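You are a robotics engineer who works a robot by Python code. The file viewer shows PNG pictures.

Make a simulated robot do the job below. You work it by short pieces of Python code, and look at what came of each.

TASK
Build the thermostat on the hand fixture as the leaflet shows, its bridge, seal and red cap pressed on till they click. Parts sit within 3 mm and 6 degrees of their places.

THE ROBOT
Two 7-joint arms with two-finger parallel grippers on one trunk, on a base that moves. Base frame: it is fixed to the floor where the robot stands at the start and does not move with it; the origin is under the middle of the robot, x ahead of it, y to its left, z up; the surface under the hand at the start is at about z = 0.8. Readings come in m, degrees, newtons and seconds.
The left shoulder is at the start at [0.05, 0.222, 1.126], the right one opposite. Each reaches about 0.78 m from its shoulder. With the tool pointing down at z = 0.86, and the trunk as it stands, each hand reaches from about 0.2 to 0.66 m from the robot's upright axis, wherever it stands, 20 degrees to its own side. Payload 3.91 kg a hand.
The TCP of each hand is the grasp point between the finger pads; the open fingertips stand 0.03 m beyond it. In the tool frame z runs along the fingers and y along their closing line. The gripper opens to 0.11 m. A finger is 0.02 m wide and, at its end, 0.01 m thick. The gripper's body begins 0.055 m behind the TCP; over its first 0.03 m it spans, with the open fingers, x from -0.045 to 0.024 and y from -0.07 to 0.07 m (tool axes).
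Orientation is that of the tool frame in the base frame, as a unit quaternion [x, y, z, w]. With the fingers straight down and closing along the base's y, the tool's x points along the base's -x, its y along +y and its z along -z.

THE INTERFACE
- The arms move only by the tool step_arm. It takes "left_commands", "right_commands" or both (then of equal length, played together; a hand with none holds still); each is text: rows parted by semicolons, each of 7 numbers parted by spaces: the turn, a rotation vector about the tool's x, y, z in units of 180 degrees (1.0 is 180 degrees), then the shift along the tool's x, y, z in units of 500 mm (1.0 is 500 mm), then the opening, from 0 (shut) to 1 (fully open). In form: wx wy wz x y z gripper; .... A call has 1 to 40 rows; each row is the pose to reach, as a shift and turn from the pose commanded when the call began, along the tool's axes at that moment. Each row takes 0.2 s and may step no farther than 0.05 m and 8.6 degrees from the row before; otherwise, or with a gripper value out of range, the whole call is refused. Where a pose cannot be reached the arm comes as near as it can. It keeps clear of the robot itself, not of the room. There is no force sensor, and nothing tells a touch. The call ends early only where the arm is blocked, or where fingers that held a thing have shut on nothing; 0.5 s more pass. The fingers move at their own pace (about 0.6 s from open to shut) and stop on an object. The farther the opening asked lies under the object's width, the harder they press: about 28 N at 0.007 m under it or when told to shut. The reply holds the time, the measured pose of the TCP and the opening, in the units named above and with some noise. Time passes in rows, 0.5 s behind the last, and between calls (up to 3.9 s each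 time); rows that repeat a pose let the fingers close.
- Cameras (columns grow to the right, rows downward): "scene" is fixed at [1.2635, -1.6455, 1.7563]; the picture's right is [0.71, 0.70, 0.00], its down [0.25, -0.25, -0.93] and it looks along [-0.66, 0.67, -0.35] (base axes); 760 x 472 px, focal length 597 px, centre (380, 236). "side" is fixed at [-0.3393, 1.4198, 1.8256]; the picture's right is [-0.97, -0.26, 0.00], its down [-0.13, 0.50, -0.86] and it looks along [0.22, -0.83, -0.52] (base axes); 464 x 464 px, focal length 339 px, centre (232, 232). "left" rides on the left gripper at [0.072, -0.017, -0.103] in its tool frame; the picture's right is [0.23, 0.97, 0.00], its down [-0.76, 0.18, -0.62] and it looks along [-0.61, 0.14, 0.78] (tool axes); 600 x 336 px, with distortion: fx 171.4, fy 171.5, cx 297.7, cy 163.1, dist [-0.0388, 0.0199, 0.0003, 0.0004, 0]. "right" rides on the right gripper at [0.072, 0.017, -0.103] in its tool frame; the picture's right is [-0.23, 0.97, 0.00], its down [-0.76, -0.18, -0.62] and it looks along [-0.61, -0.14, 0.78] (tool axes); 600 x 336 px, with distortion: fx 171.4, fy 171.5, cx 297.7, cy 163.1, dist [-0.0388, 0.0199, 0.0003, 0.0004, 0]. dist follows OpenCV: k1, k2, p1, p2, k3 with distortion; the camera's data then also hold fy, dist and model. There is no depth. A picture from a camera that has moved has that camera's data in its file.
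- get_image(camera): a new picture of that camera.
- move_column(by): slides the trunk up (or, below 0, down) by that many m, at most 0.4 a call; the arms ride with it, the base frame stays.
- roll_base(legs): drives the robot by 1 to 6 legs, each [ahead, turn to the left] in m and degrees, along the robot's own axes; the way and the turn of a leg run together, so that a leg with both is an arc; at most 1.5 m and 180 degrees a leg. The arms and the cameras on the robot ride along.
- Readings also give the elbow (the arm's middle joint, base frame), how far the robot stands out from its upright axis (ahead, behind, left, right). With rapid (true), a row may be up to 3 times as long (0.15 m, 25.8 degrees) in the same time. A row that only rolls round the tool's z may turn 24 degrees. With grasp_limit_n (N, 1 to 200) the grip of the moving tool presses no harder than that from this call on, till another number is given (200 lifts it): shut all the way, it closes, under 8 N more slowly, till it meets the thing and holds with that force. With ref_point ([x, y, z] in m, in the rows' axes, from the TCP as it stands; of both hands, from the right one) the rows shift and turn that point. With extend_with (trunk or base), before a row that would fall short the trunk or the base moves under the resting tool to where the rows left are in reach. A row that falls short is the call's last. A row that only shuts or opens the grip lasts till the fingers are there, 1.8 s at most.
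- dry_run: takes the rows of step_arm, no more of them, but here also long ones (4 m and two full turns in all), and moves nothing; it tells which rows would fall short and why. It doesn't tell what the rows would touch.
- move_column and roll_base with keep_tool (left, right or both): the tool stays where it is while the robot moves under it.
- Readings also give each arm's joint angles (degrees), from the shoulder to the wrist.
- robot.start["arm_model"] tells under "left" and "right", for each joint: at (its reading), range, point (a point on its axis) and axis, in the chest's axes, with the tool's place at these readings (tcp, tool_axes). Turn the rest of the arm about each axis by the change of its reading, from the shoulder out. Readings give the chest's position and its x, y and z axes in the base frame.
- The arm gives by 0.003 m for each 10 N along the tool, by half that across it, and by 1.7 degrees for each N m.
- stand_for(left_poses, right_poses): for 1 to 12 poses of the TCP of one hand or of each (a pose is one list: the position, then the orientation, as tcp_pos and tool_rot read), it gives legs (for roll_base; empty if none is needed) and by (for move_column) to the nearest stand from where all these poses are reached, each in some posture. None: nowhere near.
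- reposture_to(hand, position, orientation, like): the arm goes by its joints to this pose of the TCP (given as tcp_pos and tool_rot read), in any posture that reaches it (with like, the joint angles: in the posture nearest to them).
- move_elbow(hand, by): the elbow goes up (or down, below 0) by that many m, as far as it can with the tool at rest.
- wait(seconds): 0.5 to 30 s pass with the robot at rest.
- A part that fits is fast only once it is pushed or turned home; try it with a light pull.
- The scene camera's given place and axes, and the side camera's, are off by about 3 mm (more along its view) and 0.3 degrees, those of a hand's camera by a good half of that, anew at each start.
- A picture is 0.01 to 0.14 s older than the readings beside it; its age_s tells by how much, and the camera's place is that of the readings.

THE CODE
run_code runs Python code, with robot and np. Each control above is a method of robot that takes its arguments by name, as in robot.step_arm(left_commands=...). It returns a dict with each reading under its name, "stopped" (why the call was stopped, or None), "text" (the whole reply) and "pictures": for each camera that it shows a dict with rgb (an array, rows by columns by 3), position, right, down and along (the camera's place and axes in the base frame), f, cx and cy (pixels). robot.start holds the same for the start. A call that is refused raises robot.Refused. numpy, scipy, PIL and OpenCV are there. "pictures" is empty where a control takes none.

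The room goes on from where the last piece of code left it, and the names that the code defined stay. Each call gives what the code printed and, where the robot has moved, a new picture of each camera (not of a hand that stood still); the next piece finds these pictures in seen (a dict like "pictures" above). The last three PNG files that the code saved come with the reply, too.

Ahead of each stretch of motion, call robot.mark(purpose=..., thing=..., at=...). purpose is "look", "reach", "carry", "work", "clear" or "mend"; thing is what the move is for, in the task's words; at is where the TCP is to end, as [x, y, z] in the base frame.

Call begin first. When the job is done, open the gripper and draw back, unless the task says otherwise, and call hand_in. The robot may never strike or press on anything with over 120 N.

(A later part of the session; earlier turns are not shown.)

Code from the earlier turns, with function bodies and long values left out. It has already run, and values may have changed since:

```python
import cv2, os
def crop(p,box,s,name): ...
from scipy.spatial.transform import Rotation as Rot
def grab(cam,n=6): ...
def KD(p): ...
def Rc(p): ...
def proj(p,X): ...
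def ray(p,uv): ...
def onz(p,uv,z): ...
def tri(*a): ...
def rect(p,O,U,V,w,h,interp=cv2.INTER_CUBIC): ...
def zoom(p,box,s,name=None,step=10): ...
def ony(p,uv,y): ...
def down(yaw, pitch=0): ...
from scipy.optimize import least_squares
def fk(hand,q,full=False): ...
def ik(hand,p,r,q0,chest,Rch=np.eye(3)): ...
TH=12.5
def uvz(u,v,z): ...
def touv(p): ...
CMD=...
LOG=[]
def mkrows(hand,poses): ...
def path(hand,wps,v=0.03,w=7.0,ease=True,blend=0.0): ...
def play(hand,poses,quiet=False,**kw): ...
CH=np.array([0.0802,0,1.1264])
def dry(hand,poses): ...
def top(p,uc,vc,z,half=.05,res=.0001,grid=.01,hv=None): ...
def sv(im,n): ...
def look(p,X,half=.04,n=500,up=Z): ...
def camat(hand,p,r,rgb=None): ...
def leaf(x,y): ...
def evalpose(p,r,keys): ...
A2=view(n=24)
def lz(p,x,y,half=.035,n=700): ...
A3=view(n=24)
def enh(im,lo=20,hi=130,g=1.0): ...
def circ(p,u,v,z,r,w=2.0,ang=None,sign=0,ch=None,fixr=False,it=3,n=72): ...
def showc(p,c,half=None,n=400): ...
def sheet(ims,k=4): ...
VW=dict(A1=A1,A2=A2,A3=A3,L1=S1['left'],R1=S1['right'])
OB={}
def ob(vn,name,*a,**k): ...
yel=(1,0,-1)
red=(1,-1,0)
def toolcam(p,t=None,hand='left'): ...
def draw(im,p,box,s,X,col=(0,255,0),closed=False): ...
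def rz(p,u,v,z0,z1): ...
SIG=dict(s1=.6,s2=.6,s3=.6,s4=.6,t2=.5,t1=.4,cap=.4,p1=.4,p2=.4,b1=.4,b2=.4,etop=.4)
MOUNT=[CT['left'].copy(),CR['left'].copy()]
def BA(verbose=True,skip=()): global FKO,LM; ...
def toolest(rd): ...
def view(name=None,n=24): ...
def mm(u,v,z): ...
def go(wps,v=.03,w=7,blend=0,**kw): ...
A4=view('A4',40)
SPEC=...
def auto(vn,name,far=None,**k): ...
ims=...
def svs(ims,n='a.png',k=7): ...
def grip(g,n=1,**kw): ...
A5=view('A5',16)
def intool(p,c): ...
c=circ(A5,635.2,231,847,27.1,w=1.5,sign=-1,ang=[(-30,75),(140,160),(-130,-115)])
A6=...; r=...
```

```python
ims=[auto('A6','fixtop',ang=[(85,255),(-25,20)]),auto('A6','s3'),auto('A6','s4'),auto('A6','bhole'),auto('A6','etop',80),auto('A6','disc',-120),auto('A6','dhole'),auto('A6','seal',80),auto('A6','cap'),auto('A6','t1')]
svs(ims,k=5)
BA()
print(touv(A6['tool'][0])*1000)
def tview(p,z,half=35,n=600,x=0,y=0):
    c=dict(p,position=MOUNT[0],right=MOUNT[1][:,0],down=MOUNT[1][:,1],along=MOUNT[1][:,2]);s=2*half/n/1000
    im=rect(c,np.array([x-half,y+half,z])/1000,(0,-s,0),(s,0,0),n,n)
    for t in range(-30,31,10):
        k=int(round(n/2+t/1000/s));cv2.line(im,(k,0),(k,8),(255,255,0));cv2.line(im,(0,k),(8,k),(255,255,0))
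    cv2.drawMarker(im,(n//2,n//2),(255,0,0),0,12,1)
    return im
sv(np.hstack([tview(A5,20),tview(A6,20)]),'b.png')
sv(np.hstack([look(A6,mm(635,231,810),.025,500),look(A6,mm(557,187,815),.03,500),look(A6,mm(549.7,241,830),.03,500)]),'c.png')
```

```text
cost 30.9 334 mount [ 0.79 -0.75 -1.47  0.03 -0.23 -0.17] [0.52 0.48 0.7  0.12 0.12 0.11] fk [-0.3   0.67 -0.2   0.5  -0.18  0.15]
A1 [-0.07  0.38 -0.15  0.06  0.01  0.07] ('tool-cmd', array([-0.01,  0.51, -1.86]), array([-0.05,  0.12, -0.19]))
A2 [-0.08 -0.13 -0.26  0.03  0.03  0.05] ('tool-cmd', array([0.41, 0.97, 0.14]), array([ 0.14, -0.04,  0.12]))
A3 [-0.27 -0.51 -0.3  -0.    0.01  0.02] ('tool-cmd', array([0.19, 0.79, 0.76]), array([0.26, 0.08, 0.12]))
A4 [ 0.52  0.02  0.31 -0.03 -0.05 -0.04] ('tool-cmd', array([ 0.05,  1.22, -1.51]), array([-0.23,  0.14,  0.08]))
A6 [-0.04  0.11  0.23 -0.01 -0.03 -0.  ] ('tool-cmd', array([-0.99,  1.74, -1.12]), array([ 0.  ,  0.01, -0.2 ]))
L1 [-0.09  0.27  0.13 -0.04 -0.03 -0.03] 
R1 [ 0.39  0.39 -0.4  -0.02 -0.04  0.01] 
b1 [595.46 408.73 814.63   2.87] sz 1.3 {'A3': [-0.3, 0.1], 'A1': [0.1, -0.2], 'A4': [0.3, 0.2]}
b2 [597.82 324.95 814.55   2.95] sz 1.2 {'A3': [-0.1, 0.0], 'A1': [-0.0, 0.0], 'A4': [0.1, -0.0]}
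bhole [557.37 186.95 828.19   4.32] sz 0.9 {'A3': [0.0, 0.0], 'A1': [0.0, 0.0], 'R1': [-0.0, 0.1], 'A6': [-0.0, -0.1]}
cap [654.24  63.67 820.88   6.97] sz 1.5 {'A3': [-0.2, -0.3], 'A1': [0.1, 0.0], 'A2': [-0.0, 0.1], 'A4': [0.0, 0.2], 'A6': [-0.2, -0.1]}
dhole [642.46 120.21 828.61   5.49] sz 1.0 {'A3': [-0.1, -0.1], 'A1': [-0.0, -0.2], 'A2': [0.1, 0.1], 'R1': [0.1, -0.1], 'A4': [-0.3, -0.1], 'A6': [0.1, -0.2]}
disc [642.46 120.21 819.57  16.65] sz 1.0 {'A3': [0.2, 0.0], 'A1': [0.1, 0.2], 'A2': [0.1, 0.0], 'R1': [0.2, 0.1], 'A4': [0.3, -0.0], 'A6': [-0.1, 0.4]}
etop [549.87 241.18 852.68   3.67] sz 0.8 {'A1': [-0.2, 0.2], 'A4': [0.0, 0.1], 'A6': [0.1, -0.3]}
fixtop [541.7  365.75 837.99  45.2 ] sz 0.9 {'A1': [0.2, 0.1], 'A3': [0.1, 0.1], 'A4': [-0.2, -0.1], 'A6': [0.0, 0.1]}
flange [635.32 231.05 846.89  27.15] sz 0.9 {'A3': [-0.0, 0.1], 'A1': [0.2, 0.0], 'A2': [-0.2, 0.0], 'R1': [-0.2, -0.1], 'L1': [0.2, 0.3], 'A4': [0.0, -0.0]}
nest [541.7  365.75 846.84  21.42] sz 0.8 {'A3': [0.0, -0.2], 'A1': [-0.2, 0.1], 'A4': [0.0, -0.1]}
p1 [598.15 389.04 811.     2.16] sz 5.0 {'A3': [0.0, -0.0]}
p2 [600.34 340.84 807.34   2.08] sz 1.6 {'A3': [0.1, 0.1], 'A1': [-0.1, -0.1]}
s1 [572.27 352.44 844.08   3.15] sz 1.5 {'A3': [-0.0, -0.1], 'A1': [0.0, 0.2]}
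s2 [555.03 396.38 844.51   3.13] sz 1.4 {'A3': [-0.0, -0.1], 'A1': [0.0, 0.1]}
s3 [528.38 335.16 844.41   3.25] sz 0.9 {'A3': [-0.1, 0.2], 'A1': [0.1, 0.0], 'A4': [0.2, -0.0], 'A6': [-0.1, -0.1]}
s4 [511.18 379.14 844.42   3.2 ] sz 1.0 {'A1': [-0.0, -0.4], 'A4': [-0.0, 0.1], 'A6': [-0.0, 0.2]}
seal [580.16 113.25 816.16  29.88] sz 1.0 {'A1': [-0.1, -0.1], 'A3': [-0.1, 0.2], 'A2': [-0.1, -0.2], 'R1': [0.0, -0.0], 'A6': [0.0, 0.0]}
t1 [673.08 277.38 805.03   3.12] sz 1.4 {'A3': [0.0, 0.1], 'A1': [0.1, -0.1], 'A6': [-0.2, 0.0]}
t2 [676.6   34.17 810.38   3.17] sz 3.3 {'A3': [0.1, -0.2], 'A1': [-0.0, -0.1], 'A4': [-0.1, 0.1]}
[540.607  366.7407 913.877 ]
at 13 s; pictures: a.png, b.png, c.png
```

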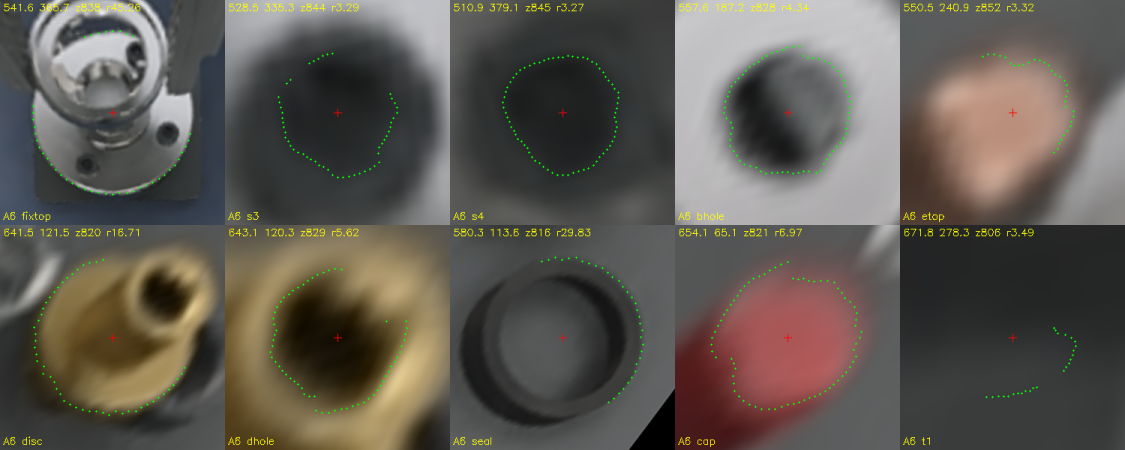

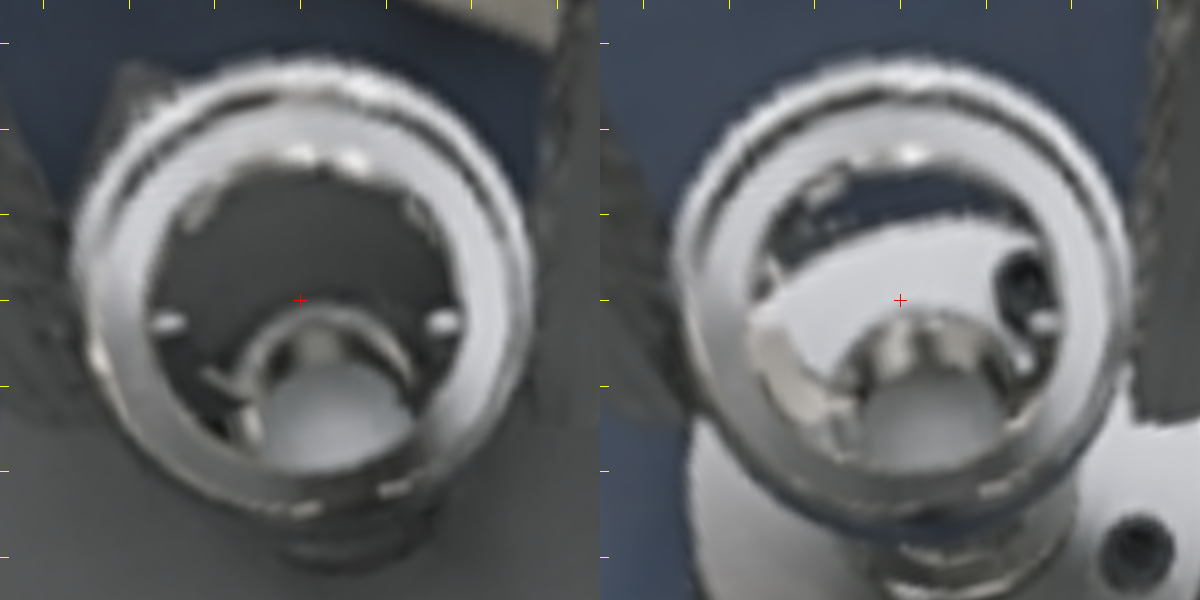

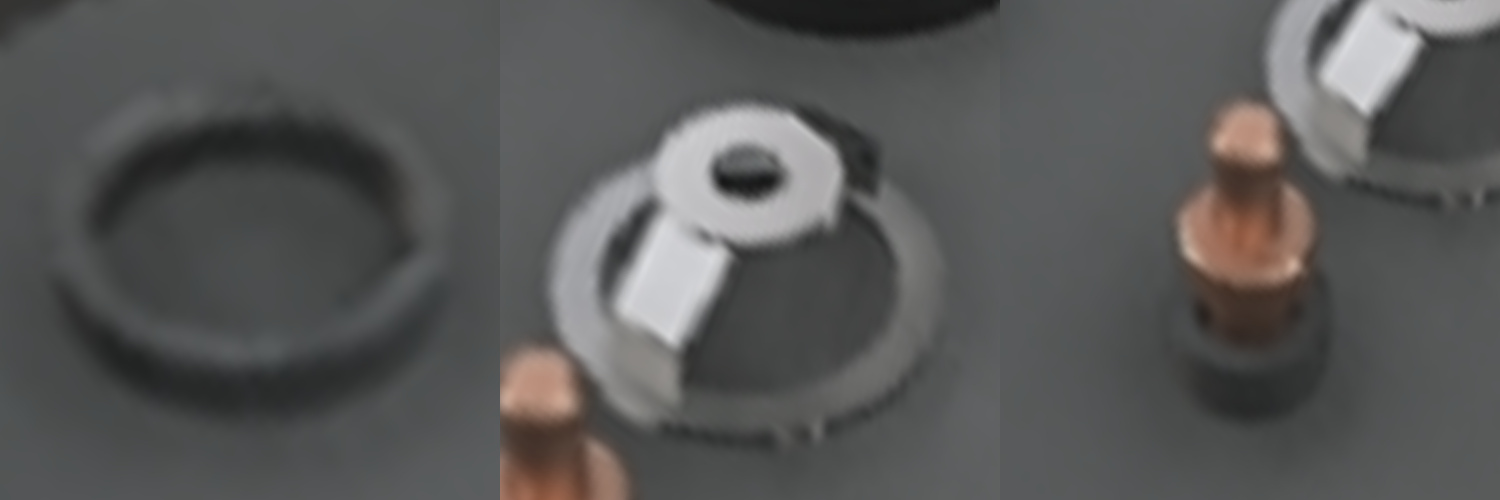

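```python
OB.pop(('A6','t1'));BA(False)
def localize(vn,verbose=True):
    """refine the hand pose of a view on the known landmarks"""
    p=VW[vn];tp,tr=p['tool'];obs={n:c for (v,n),c in OB.items() if v==vn and n in LM}
    def cam(x):
        r=Rot.from_rotvec(np.radians(x[3:]))*tr;t=tp+x[:3]/1000;M=r.as_matrix()@MOUNT[1]
        return dict(p,position=t+r.apply(MOUNT[0]),right=M[:,0],down=M[:,1],along=M[:,2],tool=(t,r))
    for n,c in obs.items(): c.setdefault('rh',c['r']/(p['position'][2]*1000-c['z']))
    def f(x):
        c_=cam(x);return np.concatenate([x[:3]/.8,x[3:]/.1]+[(proj(c_,mm(*LM[n][:3]))-c['px'])/SIG.get(n,.25) for n,c in obs.items()])
    s=least_squares(f,np.zeros(6),loss='soft_l1',f_scale=1.5);p.update(cam(s.x))
    if verbose: print(vn,'tool',(touv(p['tool'][0])*1000).round(2),'-cmd',(touv(p['tool'][0]-p['cmd'][0])*1000).round(2),'tilt',np.degrees(touv((p['tool'][1]*p['cmd'][1].inv()).as_rotvec())).round(2),{n:(proj(p,mm(*LM[n][:3]))-c['px']).round(1).tolist() for n,c in obs.items()})
B=view('B6',30)
ims=[auto('B6','fixtop',ang=[(85,255),(-25,20)]),auto('B6','s3'),auto('B6','s4'),auto('B6','bhole'),auto('B6','etop',80),auto('B6','disc',-120),auto('B6','dhole'),auto('B6','seal',80),auto('B6','cap')]
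localize('B6');localize('A6')
for k in list(OB):
    if k[0]=='B6': print(k[1],(OB[k]['px']-OB['A6',k[1]]['px']).round(2));OB.pop(k)
c=circ(A6,635.3,231,812,15,w=2,sign=1,ang=[(-120,30)]);print({k:c[k] for k in 'uvr'})
for p in(A3,A4):
    c=circ(p,541.7,365.7,847,15,w=1.5,sign=0,ang=[(180,360)]);print({k:c[k] for k in 'uvr'})
```

```text
tool uvz [540.68 366.81 913.81] tilt [ 0.01  0.03 -0.17] given cam in tool [  73.3  -18.  -104.1]
B6 tool [540.64 366.75 913.91] -cmd [-0.96  1.75 -1.09] tilt [ 0.01  0.01 -0.21] {'fixtop': [0.0, 0.0], 's3': [-0.1, -0.2], 's4': [-0.1, 0.2], 'bhole': [-0.1, -0.1], 'etop': [0.1, -0.0], 'disc': [-0.1, 0.4], 'dhole': [0.1, -0.2], 'seal': [0.1, 0.0], 'cap': [-0.1, -0.1]}
A6 tool [540.61 366.76 913.88] -cmd [-0.99  1.76 -1.12] tilt [ 0.   -0.   -0.21] {'fixtop': [0.0, 0.1], 's3': [-0.1, -0.1], 's4': [-0.0, 0.2], 'bhole': [-0.0, -0.0], 'etop': [0.1, -0.3], 'disc': [-0.1, 0.4], 'dhole': [0.1, -0.2], 'seal': [0.1, 0.1], 'cap': [-0.1, -0.1]}
fixtop [-0.  0.]
s3 [-0.01  0.01]
s4 [ 0.04 -0.01]
bhole [0.01 0.01]
etop [-0.   -0.28]
disc [-0.08  0.04]
dhole [ 0.01 -0.  ]
seal [-0.07  0.03]
cap [-0.04  0.01]
{'u': np.float64(636.191964790471), 'v': np.float64(229.60359034867056), 'r': np.float64(16.19069537415662)}
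{'u': np.float64(541.4300049665502), 'v': np.float64(365.93142243384244), 'r': np.float64(15.466188347905492)}
{'u': np.float64(541.6963696207064), 'v': np.float64(366.244515395177), 'r': np.float64(15.868054820685998)}
at 13 s; pictures: none, as the robot has not moved
```

```python
r=go([(542.1,364.3,911,1,0),(542.1,364.3,896.5,1,0)],v=.005)
A7=view('A7',24)
ims=[auto('A7','fixtop',ang=[(100,245)]),auto('A7','s3'),auto('A7','s4'),auto('A7','bhole'),auto('A7','etop',80),auto('A7','dhole'),auto('A7','seal',80),auto('A7','cap')]
localize('A7')
sv(np.hstack([tview(A6,20,50),tview(A7,20,50)]),'b.png')
```

```text
t 14.2 cmd uvz [0.5421 0.3643 0.8965] err mm [-0.2  1.  -0.1] fk err [ 0.6 -0.   0.3] rot err [0.21 0.14 0.17] gap 0.0536 q [-25.4, 110.0, 1.9, 99.4, 105.4, -63.7, 24.3] chest [0.0806, -0.0002, 1.1267]  
tool uvz [541.99 364.98 896.44] tilt [0.19 0.11 0.16] given cam in tool [  73.8  -17.5 -104.4]
A7 tool [542.02 364.98 896.67] -cmd [-0.08  0.68  0.17] tilt [0.15 0.08 0.14] {'fixtop': [-0.1, 0.6], 's3': [0.2, -0.5], 's4': [-0.2, -0.4], 'bhole': [0.1, -0.2], 'etop': [0.1, -0.5], 'dhole': [0.1, 0.0], 'seal': [-0.1, 0.2], 'cap': [-0.2, 0.0]}
at 14 s; pictures: scene, left, side, b.png
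```

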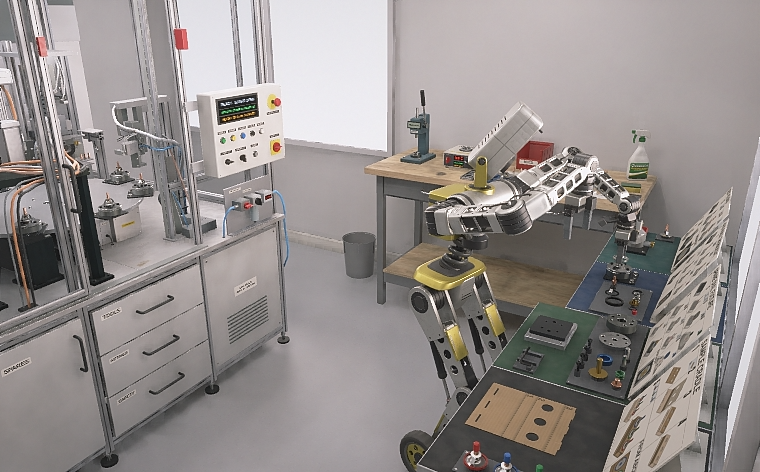

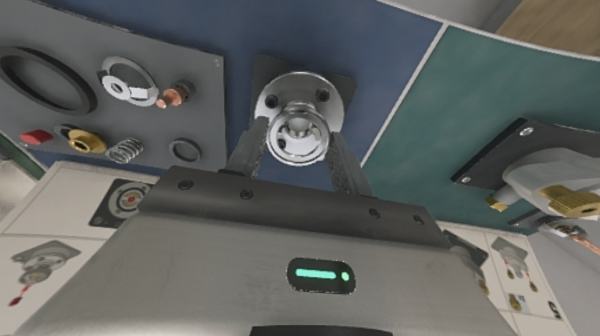

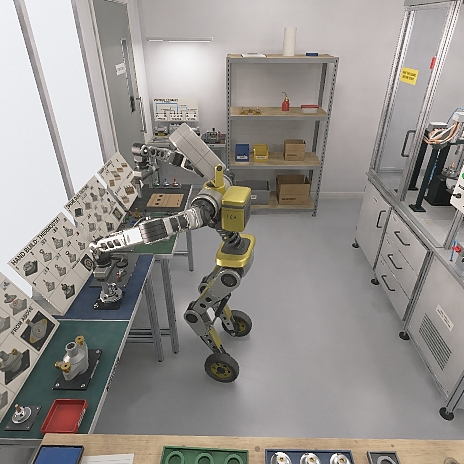

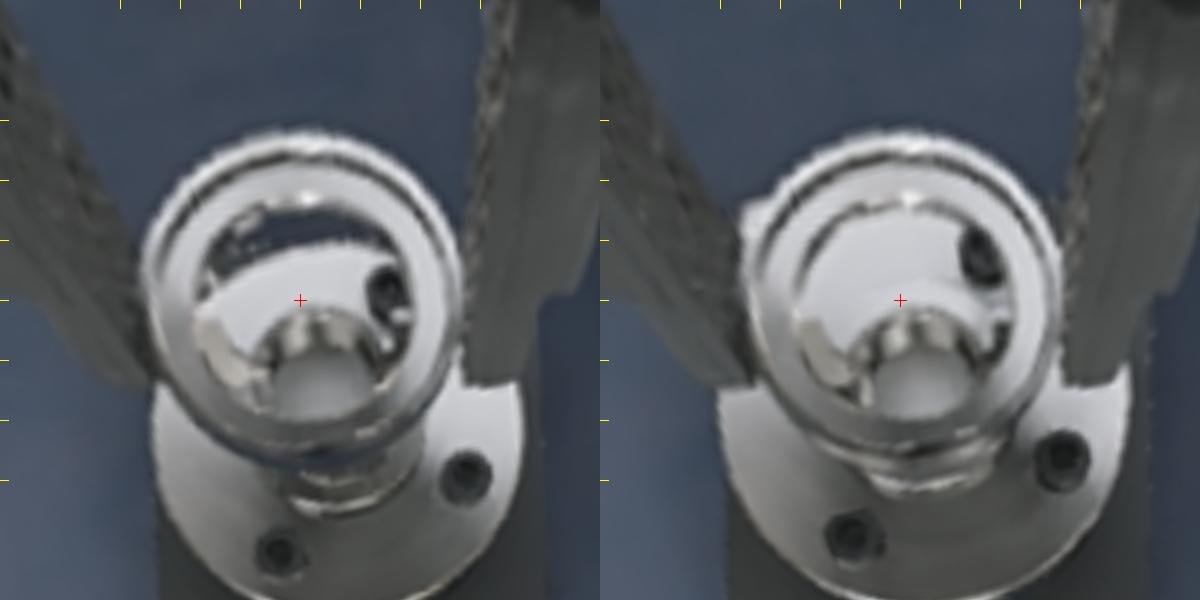

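```python
ims=[]
for vn in('A2','A3','A4','A6','A7'):
    ims.append(top(VW[vn],.640,.165,.835,.025,.0001))
ims.append(look(A7,mm(640,165,822),.025,500))
sv(sheet(ims,3),'a.png')
ims=[]
for z in(.817,.8425):
  for vn in('A2','A3','A4'):
    ims.append(top(VW[vn],.6353,.231,z,.03,.00012))
sv(sheet(ims,3),'b.png')
```

```text
at 14 s; pictures: a.png, b.png
```

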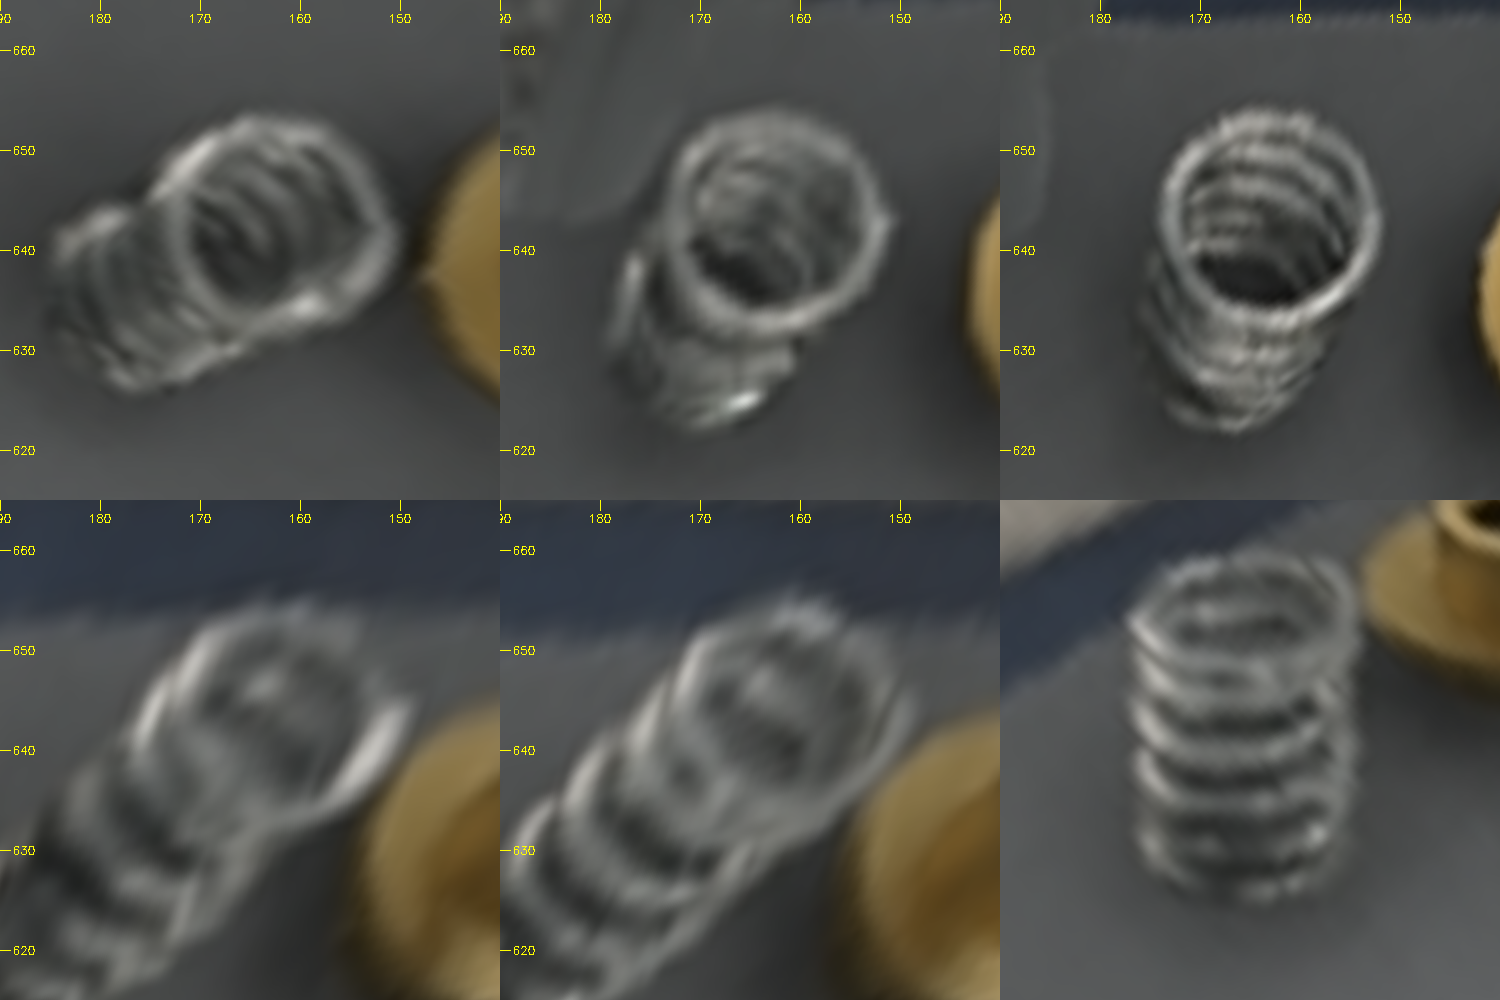

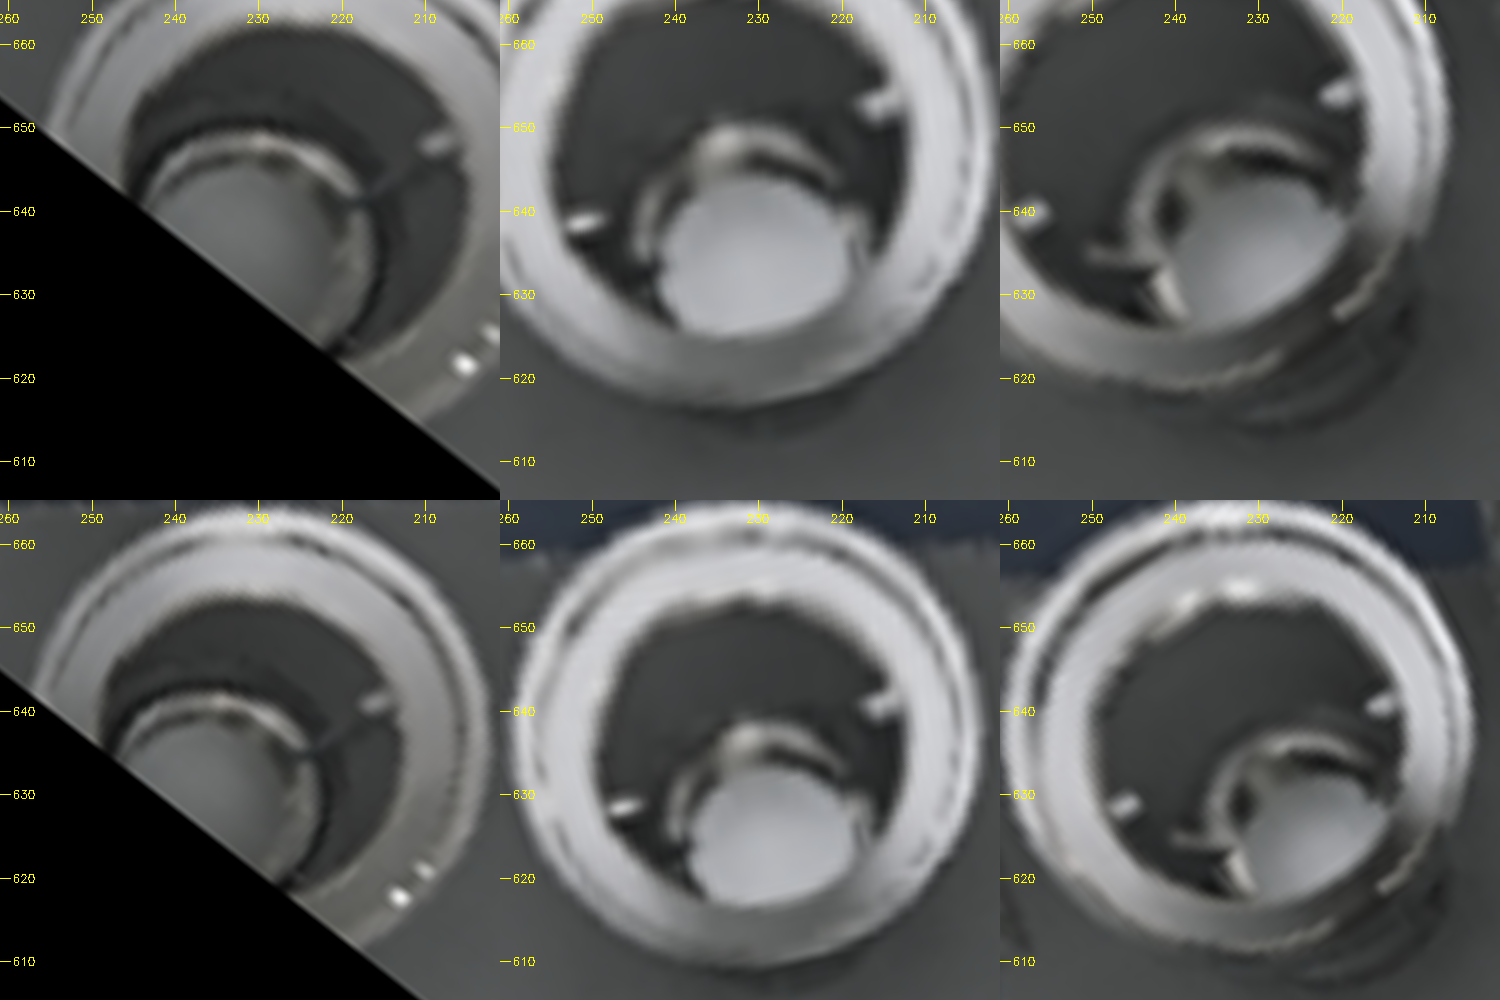

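```python
robot.mark(purpose='clear',thing='frame',at=list(mm(542,364.3,918)))
r=grip(.62)
A8=view('A8',24)
ims=[auto('A8','fixtop',ang=[(100,245)]),auto('A8','s3'),auto('A8','s4'),auto('A8','bhole'),auto('A8','etop',80),auto('A8','dhole'),auto('A8','seal',80),auto('A8','cap')]
localize('A8')
for p in(A7,A8):
    c=circ(p,542,365.3,877,27.1,w=1.5,sign=-1,ang=[(-60,60)],fixr=True);print({k:c[k] for k in 'uvr'})
sv(np.hstack([tview(A7,20,50),tview(A8,20,50)]),'b.png')
robot.mark(purpose='reach',thing='spring',at=list(mm(642.7,163.2,861)))
r=go([(542.1,364.3,922,1,.62),(590,270,922,1,.45),(642.8,162.3,900,1,.33),(642.8,162.3,876,1,.33)],v=.03,blend=.6)
A9=view('A9',30)
zoom(A9,(200,50,400,190),6,'a.png',10)
```

```text
t 14.8 cmd uvz [0.5421 0.3643 0.8965] err mm [-0.   0.7  0. ] fk err [0.8 0.1 0.7] rot err [0.21 0.14 0.17] gap 0.0681 q [-25.4, 110.1, 1.9, 99.4, 105.4, -63.7, 24.3] chest [0.0807, -0.0003, 1.1266]  
tool uvz [542.18 364.95 896.73] tilt [0.24 0.09 0.13] given cam in tool [  73.8  -17.7 -104.2]
A8 tool [542.14 364.85 896.86] -cmd [0.04 0.55 0.36] tilt [0.18 0.09 0.15] {'fixtop': [-0.0, 0.3], 's3': [0.0, -0.2], 's4': [-0.4, -0.3], 'bhole': [0.1, -0.1], 'etop': [0.2, -0.5], 'dhole': [0.2, 0.0], 'seal': [-0.3, 0.2], 'cap': [-0.1, 0.1]}
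{'u': np.float64(542.4608377913), 'v': np.float64(364.89585734530607), 'r': 27.1}
{'u': np.float64(541.8213780443326), 'v': np.float64(365.34003813669915), 'r': 27.1}
t 17.6 cmd uvz [0.6428 0.1623 0.876 ] err mm [ 0.6 -0.7  1.8] fk err [ 1.  -2.1  1.2] rot err [-0.24  0.09  0.28] gap 0.0355 q [-65.2, 144.6, 34.2, 80.2, 122.2, -56.8, 38.5] chest [0.0807, -0.0003, 1.127]  
tool uvz [643.27 161.03 877.17] tilt [-0.25  0.16  0.27] given cam in tool [  72.6  -18.4 -103.9]
at 18 s; pictures: scene, left, side, b.png, a.png
```

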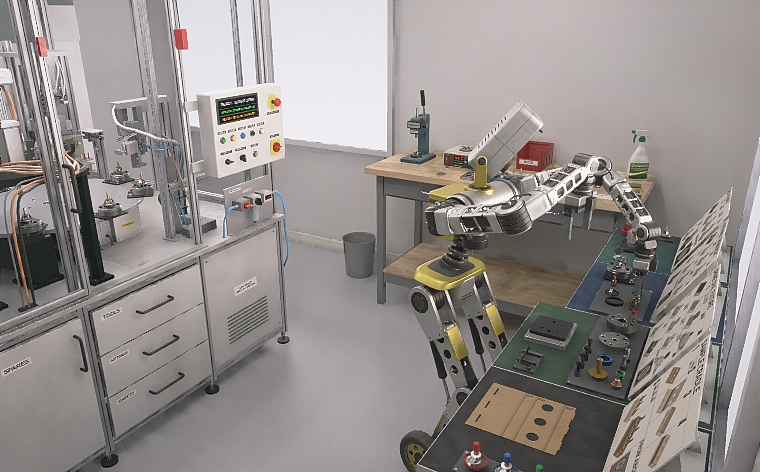

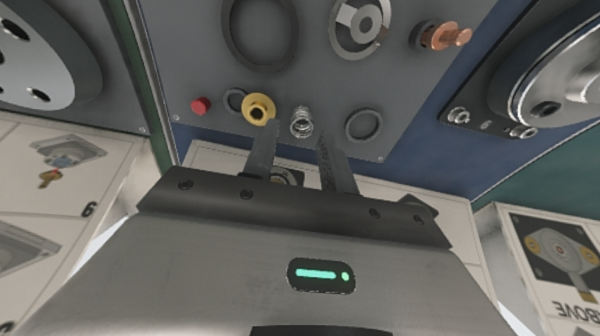

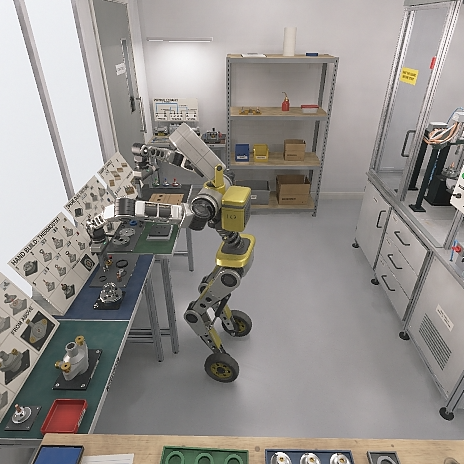

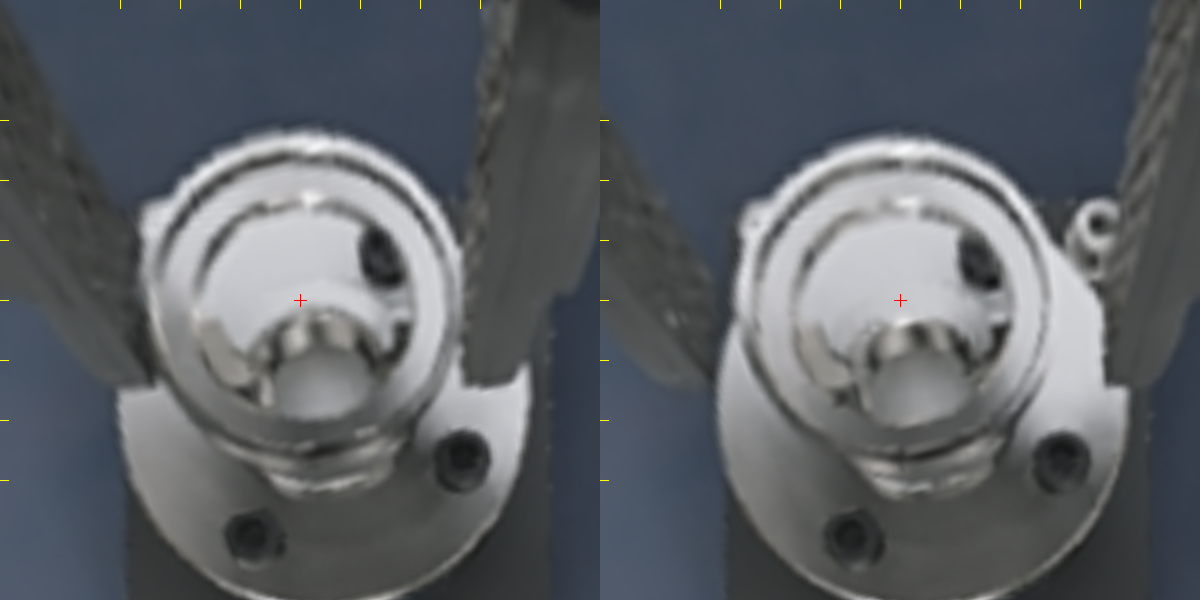

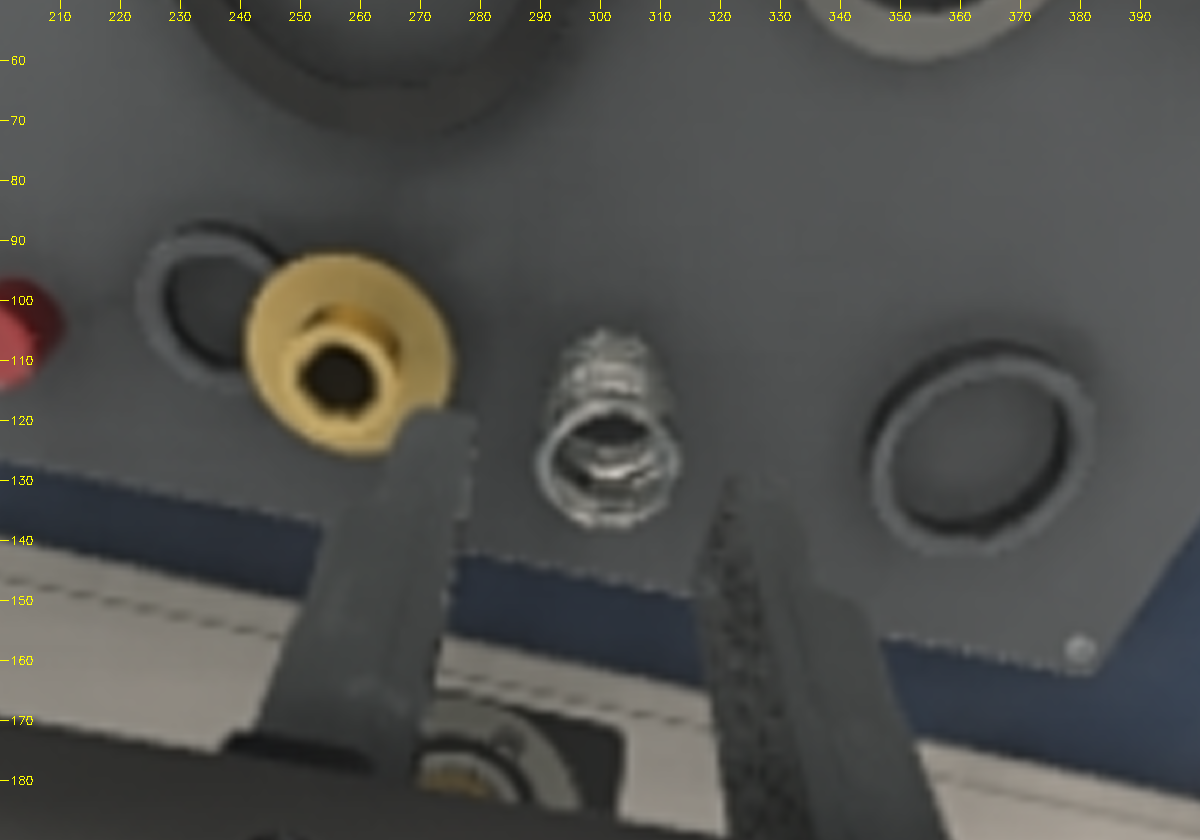

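```python
SPEC['spring']=dict(sign=-1,w=1.3)
ims=[auto('A9','disc',ang=[(80,340)]),auto('A9','dhole'),auto('A9','bhole'),auto('A9','etop',80),auto('A9','cap'),auto('A9','t1'),auto('A9','t2'),auto('A9','b1'),auto('A9','b2'),auto('A9','p2'),auto('A9','seal',ang=[(-90,40)])]
LM['spring']=np.array([642.8,163.2,836,11.2])
ims+=[auto(v,'spring',100) for v in('A2','A3','A4','A9','A7')]
svs(ims,k=6)
for k in list(OB):
    if k[0]=='A7' and k[1] in('fixtop',): OB.pop(k)
BA(False)
for n in('spring','disc','dhole','cap','bhole','etop','seal','t1','fixtop','nest','flange'): print(n,LM[n].round(2))
localize('A9');print(MOUNT[0]*1000)
sv(np.hstack([top(A9,.6428,.1632,.836,.025,.0001),top(A9,.6428,.1632,.806,.025,.0001),top(A4,.6428,.1632,.806,.025,.0001)]),'b.png')
```

```text
spring [641.49 163.5  837.24  10.96]
disc [642.3  120.18 819.68  16.65]
dhole [642.3  120.18 828.74   5.43]
cap [654.29  63.17 820.49   7.03]
bhole [557.28 187.06 828.42   4.39]
etop [550.08 241.05 852.58   3.62]
seal [579.66 113.88 816.64  30.09]
t1 [672.05 276.95 806.58   3.05]
fixtop [541.8  365.87 837.68  45.23]
nest [541.8  365.87 846.57  21.45]
flange [635.29 230.99 846.87  27.16]
A9 tool [643.55 161.33 877.24] -cmd [ 0.75 -0.97  1.24] tilt [-0.21  0.16  0.3 ] {'disc': [0.1, -0.1], 'dhole': [-0.0, -0.2], 'bhole': [0.0, -0.0], 'etop': [0.3, -0.1], 'cap': [0.2, 0.1], 't1': [-0.1, -0.0], 't2': [0.1, 0.1], 'b1': [-0.1, 0.2], 'b2': [-0.2, 0.2], 'p2': [0.0, 0.0], 'seal': [-0.9, 0.4], 'spring': [0.2, -0.1]}
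[  72.7004  -17.6311 -104.4981]
at 18 s; pictures: a.png, b.png
```

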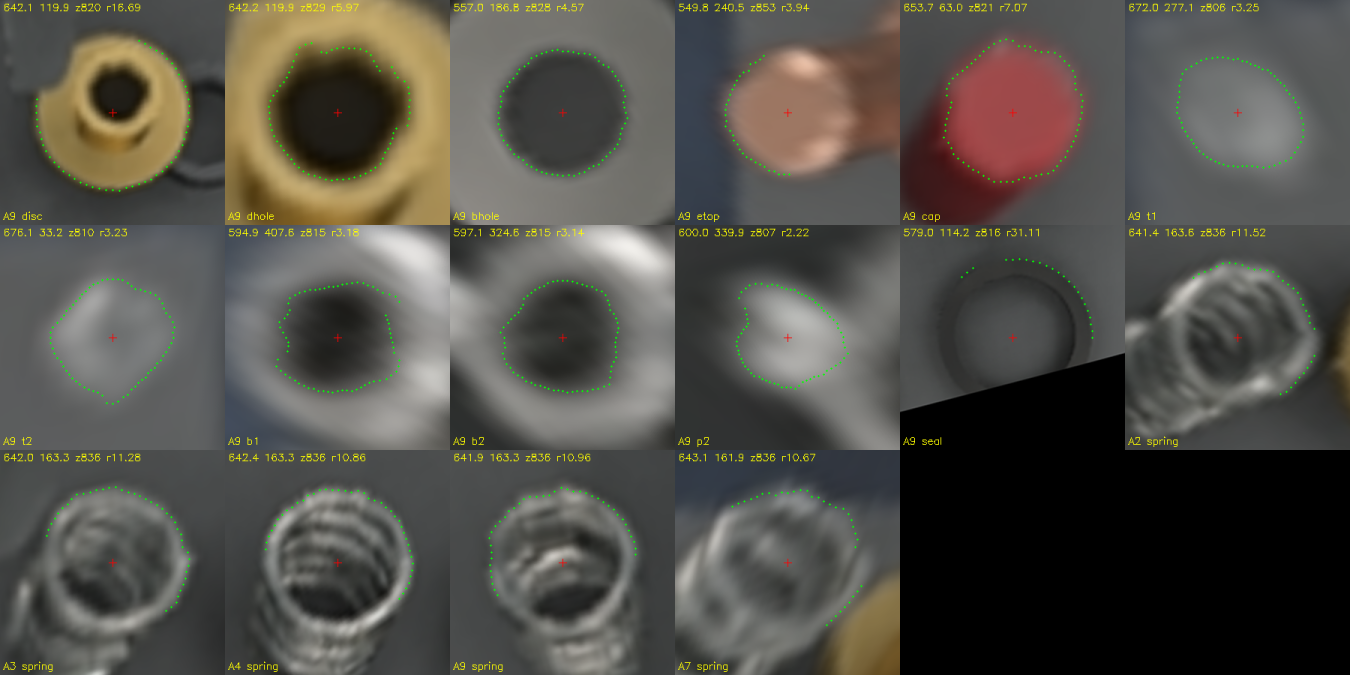

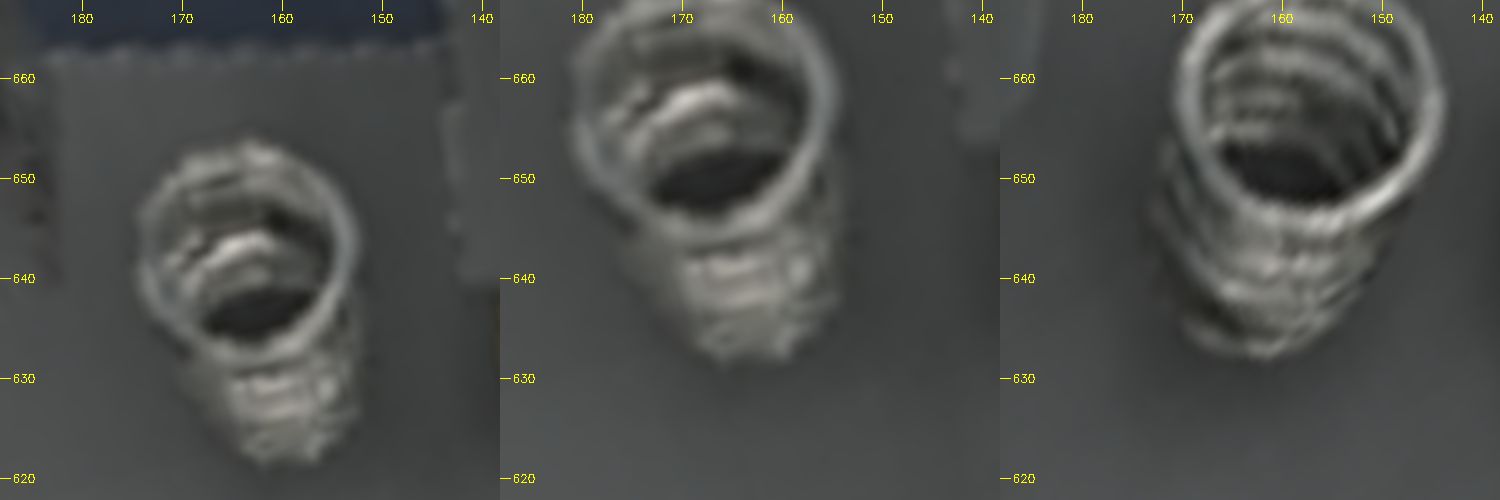

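```python
OB.pop(('A9','seal'));BA(False)
r=go([(641.8,163.0,862.3,1,.28)],v=.005)
B1=view('B1',24)
ims=[auto('B1','disc',ang=[(100,330)]),auto('B1','dhole'),auto('B1','bhole'),auto('B1','etop',80),auto('B1','cap'),auto('B1','t1'),auto('B1','t2'),auto('B1','b1'),auto('B1','b2'),auto('B1','p2'),auto('B1','spring',100)]
localize('B1');print(LM['spring'])
sv(np.hstack([tview(B1,26,30),tview(B1,30,30)]),'b.png')
```

```text
t 18.9 cmd uvz [0.6418 0.163  0.8623] err mm [-1.2  1.   0.5] fk err [ 0.4 -0.2 -0.9] rot err [-0.24  0.09  0.28] gap 0.0325 q [-67.0, 144.6, 33.8, 80.1, 121.4, -54.9, 38.7] chest [0.0807, -0.0003, 1.127]  
tool uvz [641.22 163.67 861.7 ] tilt [-0.18  0.12  0.25] given cam in tool [  73.3  -16.9 -105. ]
B1 tool [641.42 163.69 861.64] -cmd [-0.38  0.69 -0.66] tilt [-0.21  0.11  0.21] {'disc': [0.0, 0.0], 'dhole': [-0.2, 0.0], 'bhole': [-0.0, 0.0], 'etop': [0.3, 0.0], 'cap': [0.1, 0.2], 't1': [-0.1, 0.1], 't2': [0.2, 0.3], 'b1': [-0.2, 0.1], 'b2': [-0.3, 0.1], 'p2': [0.2, -0.1], 'spring': [0.1, -0.3]}
[641.533  163.5718 837.1188  10.9634]
at 19 s; pictures: scene, left, side, b.png
```

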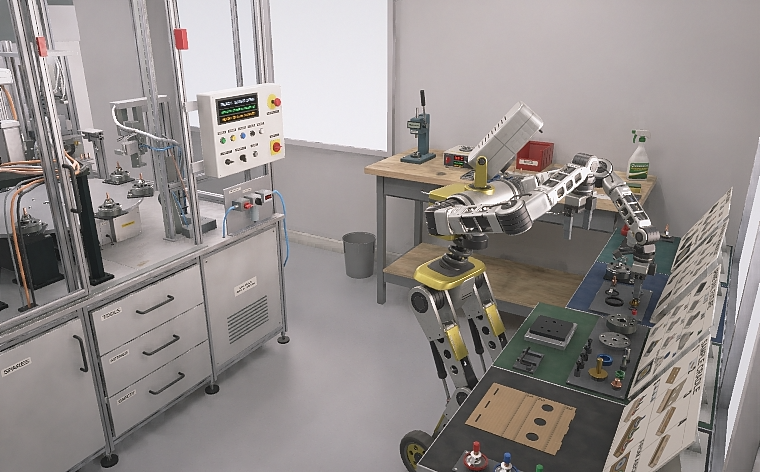

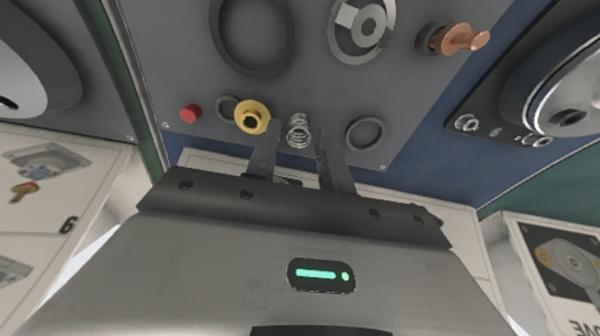

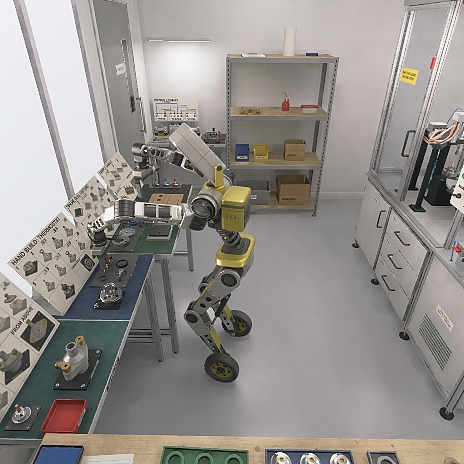

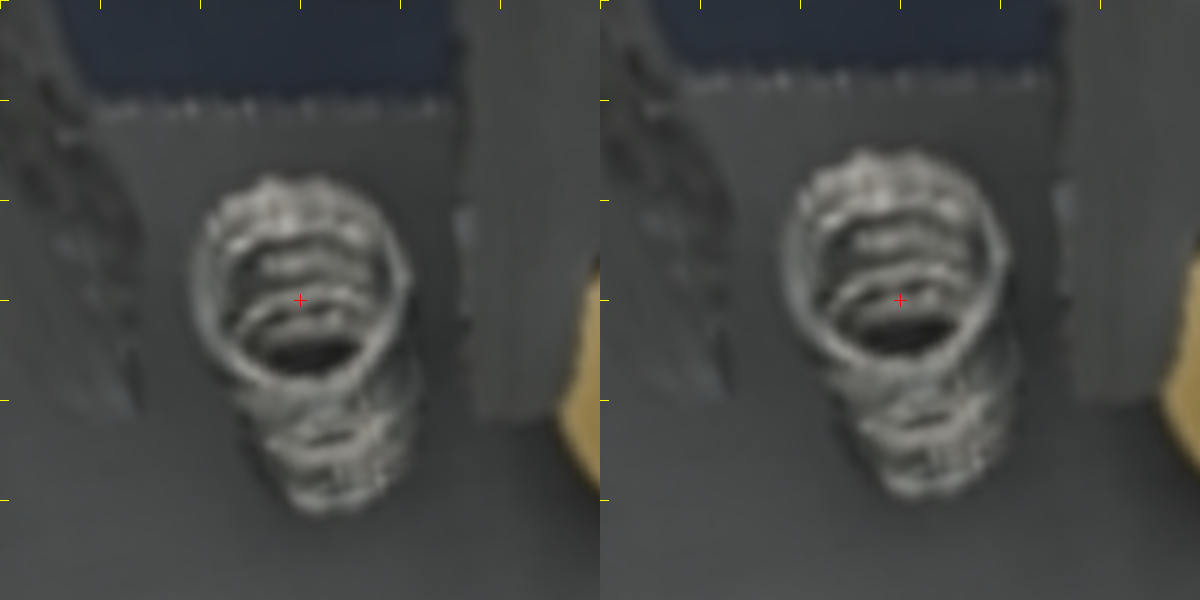

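```python
r=grip(0,grasp_limit_n=7.5)
B2=view('B2',24)
ims=[auto('B2','disc',ang=[(100,330)]),auto('B2','dhole'),auto('B2','bhole'),auto('B2','etop',80),auto('B2','cap'),auto('B2','t1'),auto('B2','t2'),auto('B2','b1'),auto('B2','b2'),auto('B2','p2')]
localize('B2')
sv(np.hstack([tview(B1,25,30),tview(B2,25,30)]),'a.png')
if .017<r['left_finger_gap']<.025:
    robot.mark(purpose='carry',thing='spring',at=list(mm(541.8,365.6,907)))
    r=go([(641.8,163,885,1,0),(615,235,935,1,0),(560,335,948,1,0),(541.6,364.8,943,1,0)],v=.028,blend=.6)
    B3=view('B3',30)
    sv(np.hstack([tview(B3,25,30),top(B3,.5418,.3658,.876,.045,.00015)]),'b.png')
```

```text
t 19.8 cmd uvz [0.6418 0.163  0.8623] err mm [-1.2  1.   0.5] fk err [ 0.9 -0.3 -0.1] rot err [-0.24  0.09  0.28] gap 0.0223 q [-66.9, 144.6, 33.8, 80.1, 121.4, -54.9, 38.7] chest [0.0807, -0.0003, 1.127]  
tool uvz [641.51 163.61 862.22] tilt [-0.19  0.06  0.25] given cam in tool [  73.4  -16.9 -104.6]
B2 tool [641.34 163.78 861.76] -cmd [-0.46  0.78 -0.54] tilt [-0.2   0.06  0.21] {'disc': [-0.1, -0.0], 'dhole': [0.0, -0.3], 'bhole': [-0.1, -0.0], 'etop': [0.2, 0.1], 'cap': [0.1, 0.2], 't1': [0.2, -0.0], 't2': [0.1, 0.3], 'b1': [-0.2, 0.1], 'b2': [-0.3, 0.1], 'p2': [0.2, 0.0]}
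t 22.5 cmd uvz [0.5416 0.3648 0.943 ] err mm [-0.6  1.4 -0.4] fk err [0.8 0.3 0.4] rot err [-0.01  0.11  0.17] gap 0.0223 q [-16.5, 104.5, 5.9, 99.8, 102.2, -77.1, 24.8] chest [0.0808, -0.0004, 1.1261]  
tool uvz [541.45 365.96 942.9 ] tilt [-0.    0.13  0.1 ] given cam in tool [  72.6  -17.9 -104.1]
at 22 s; pictures: scene, left, side, a.png, b.png
```

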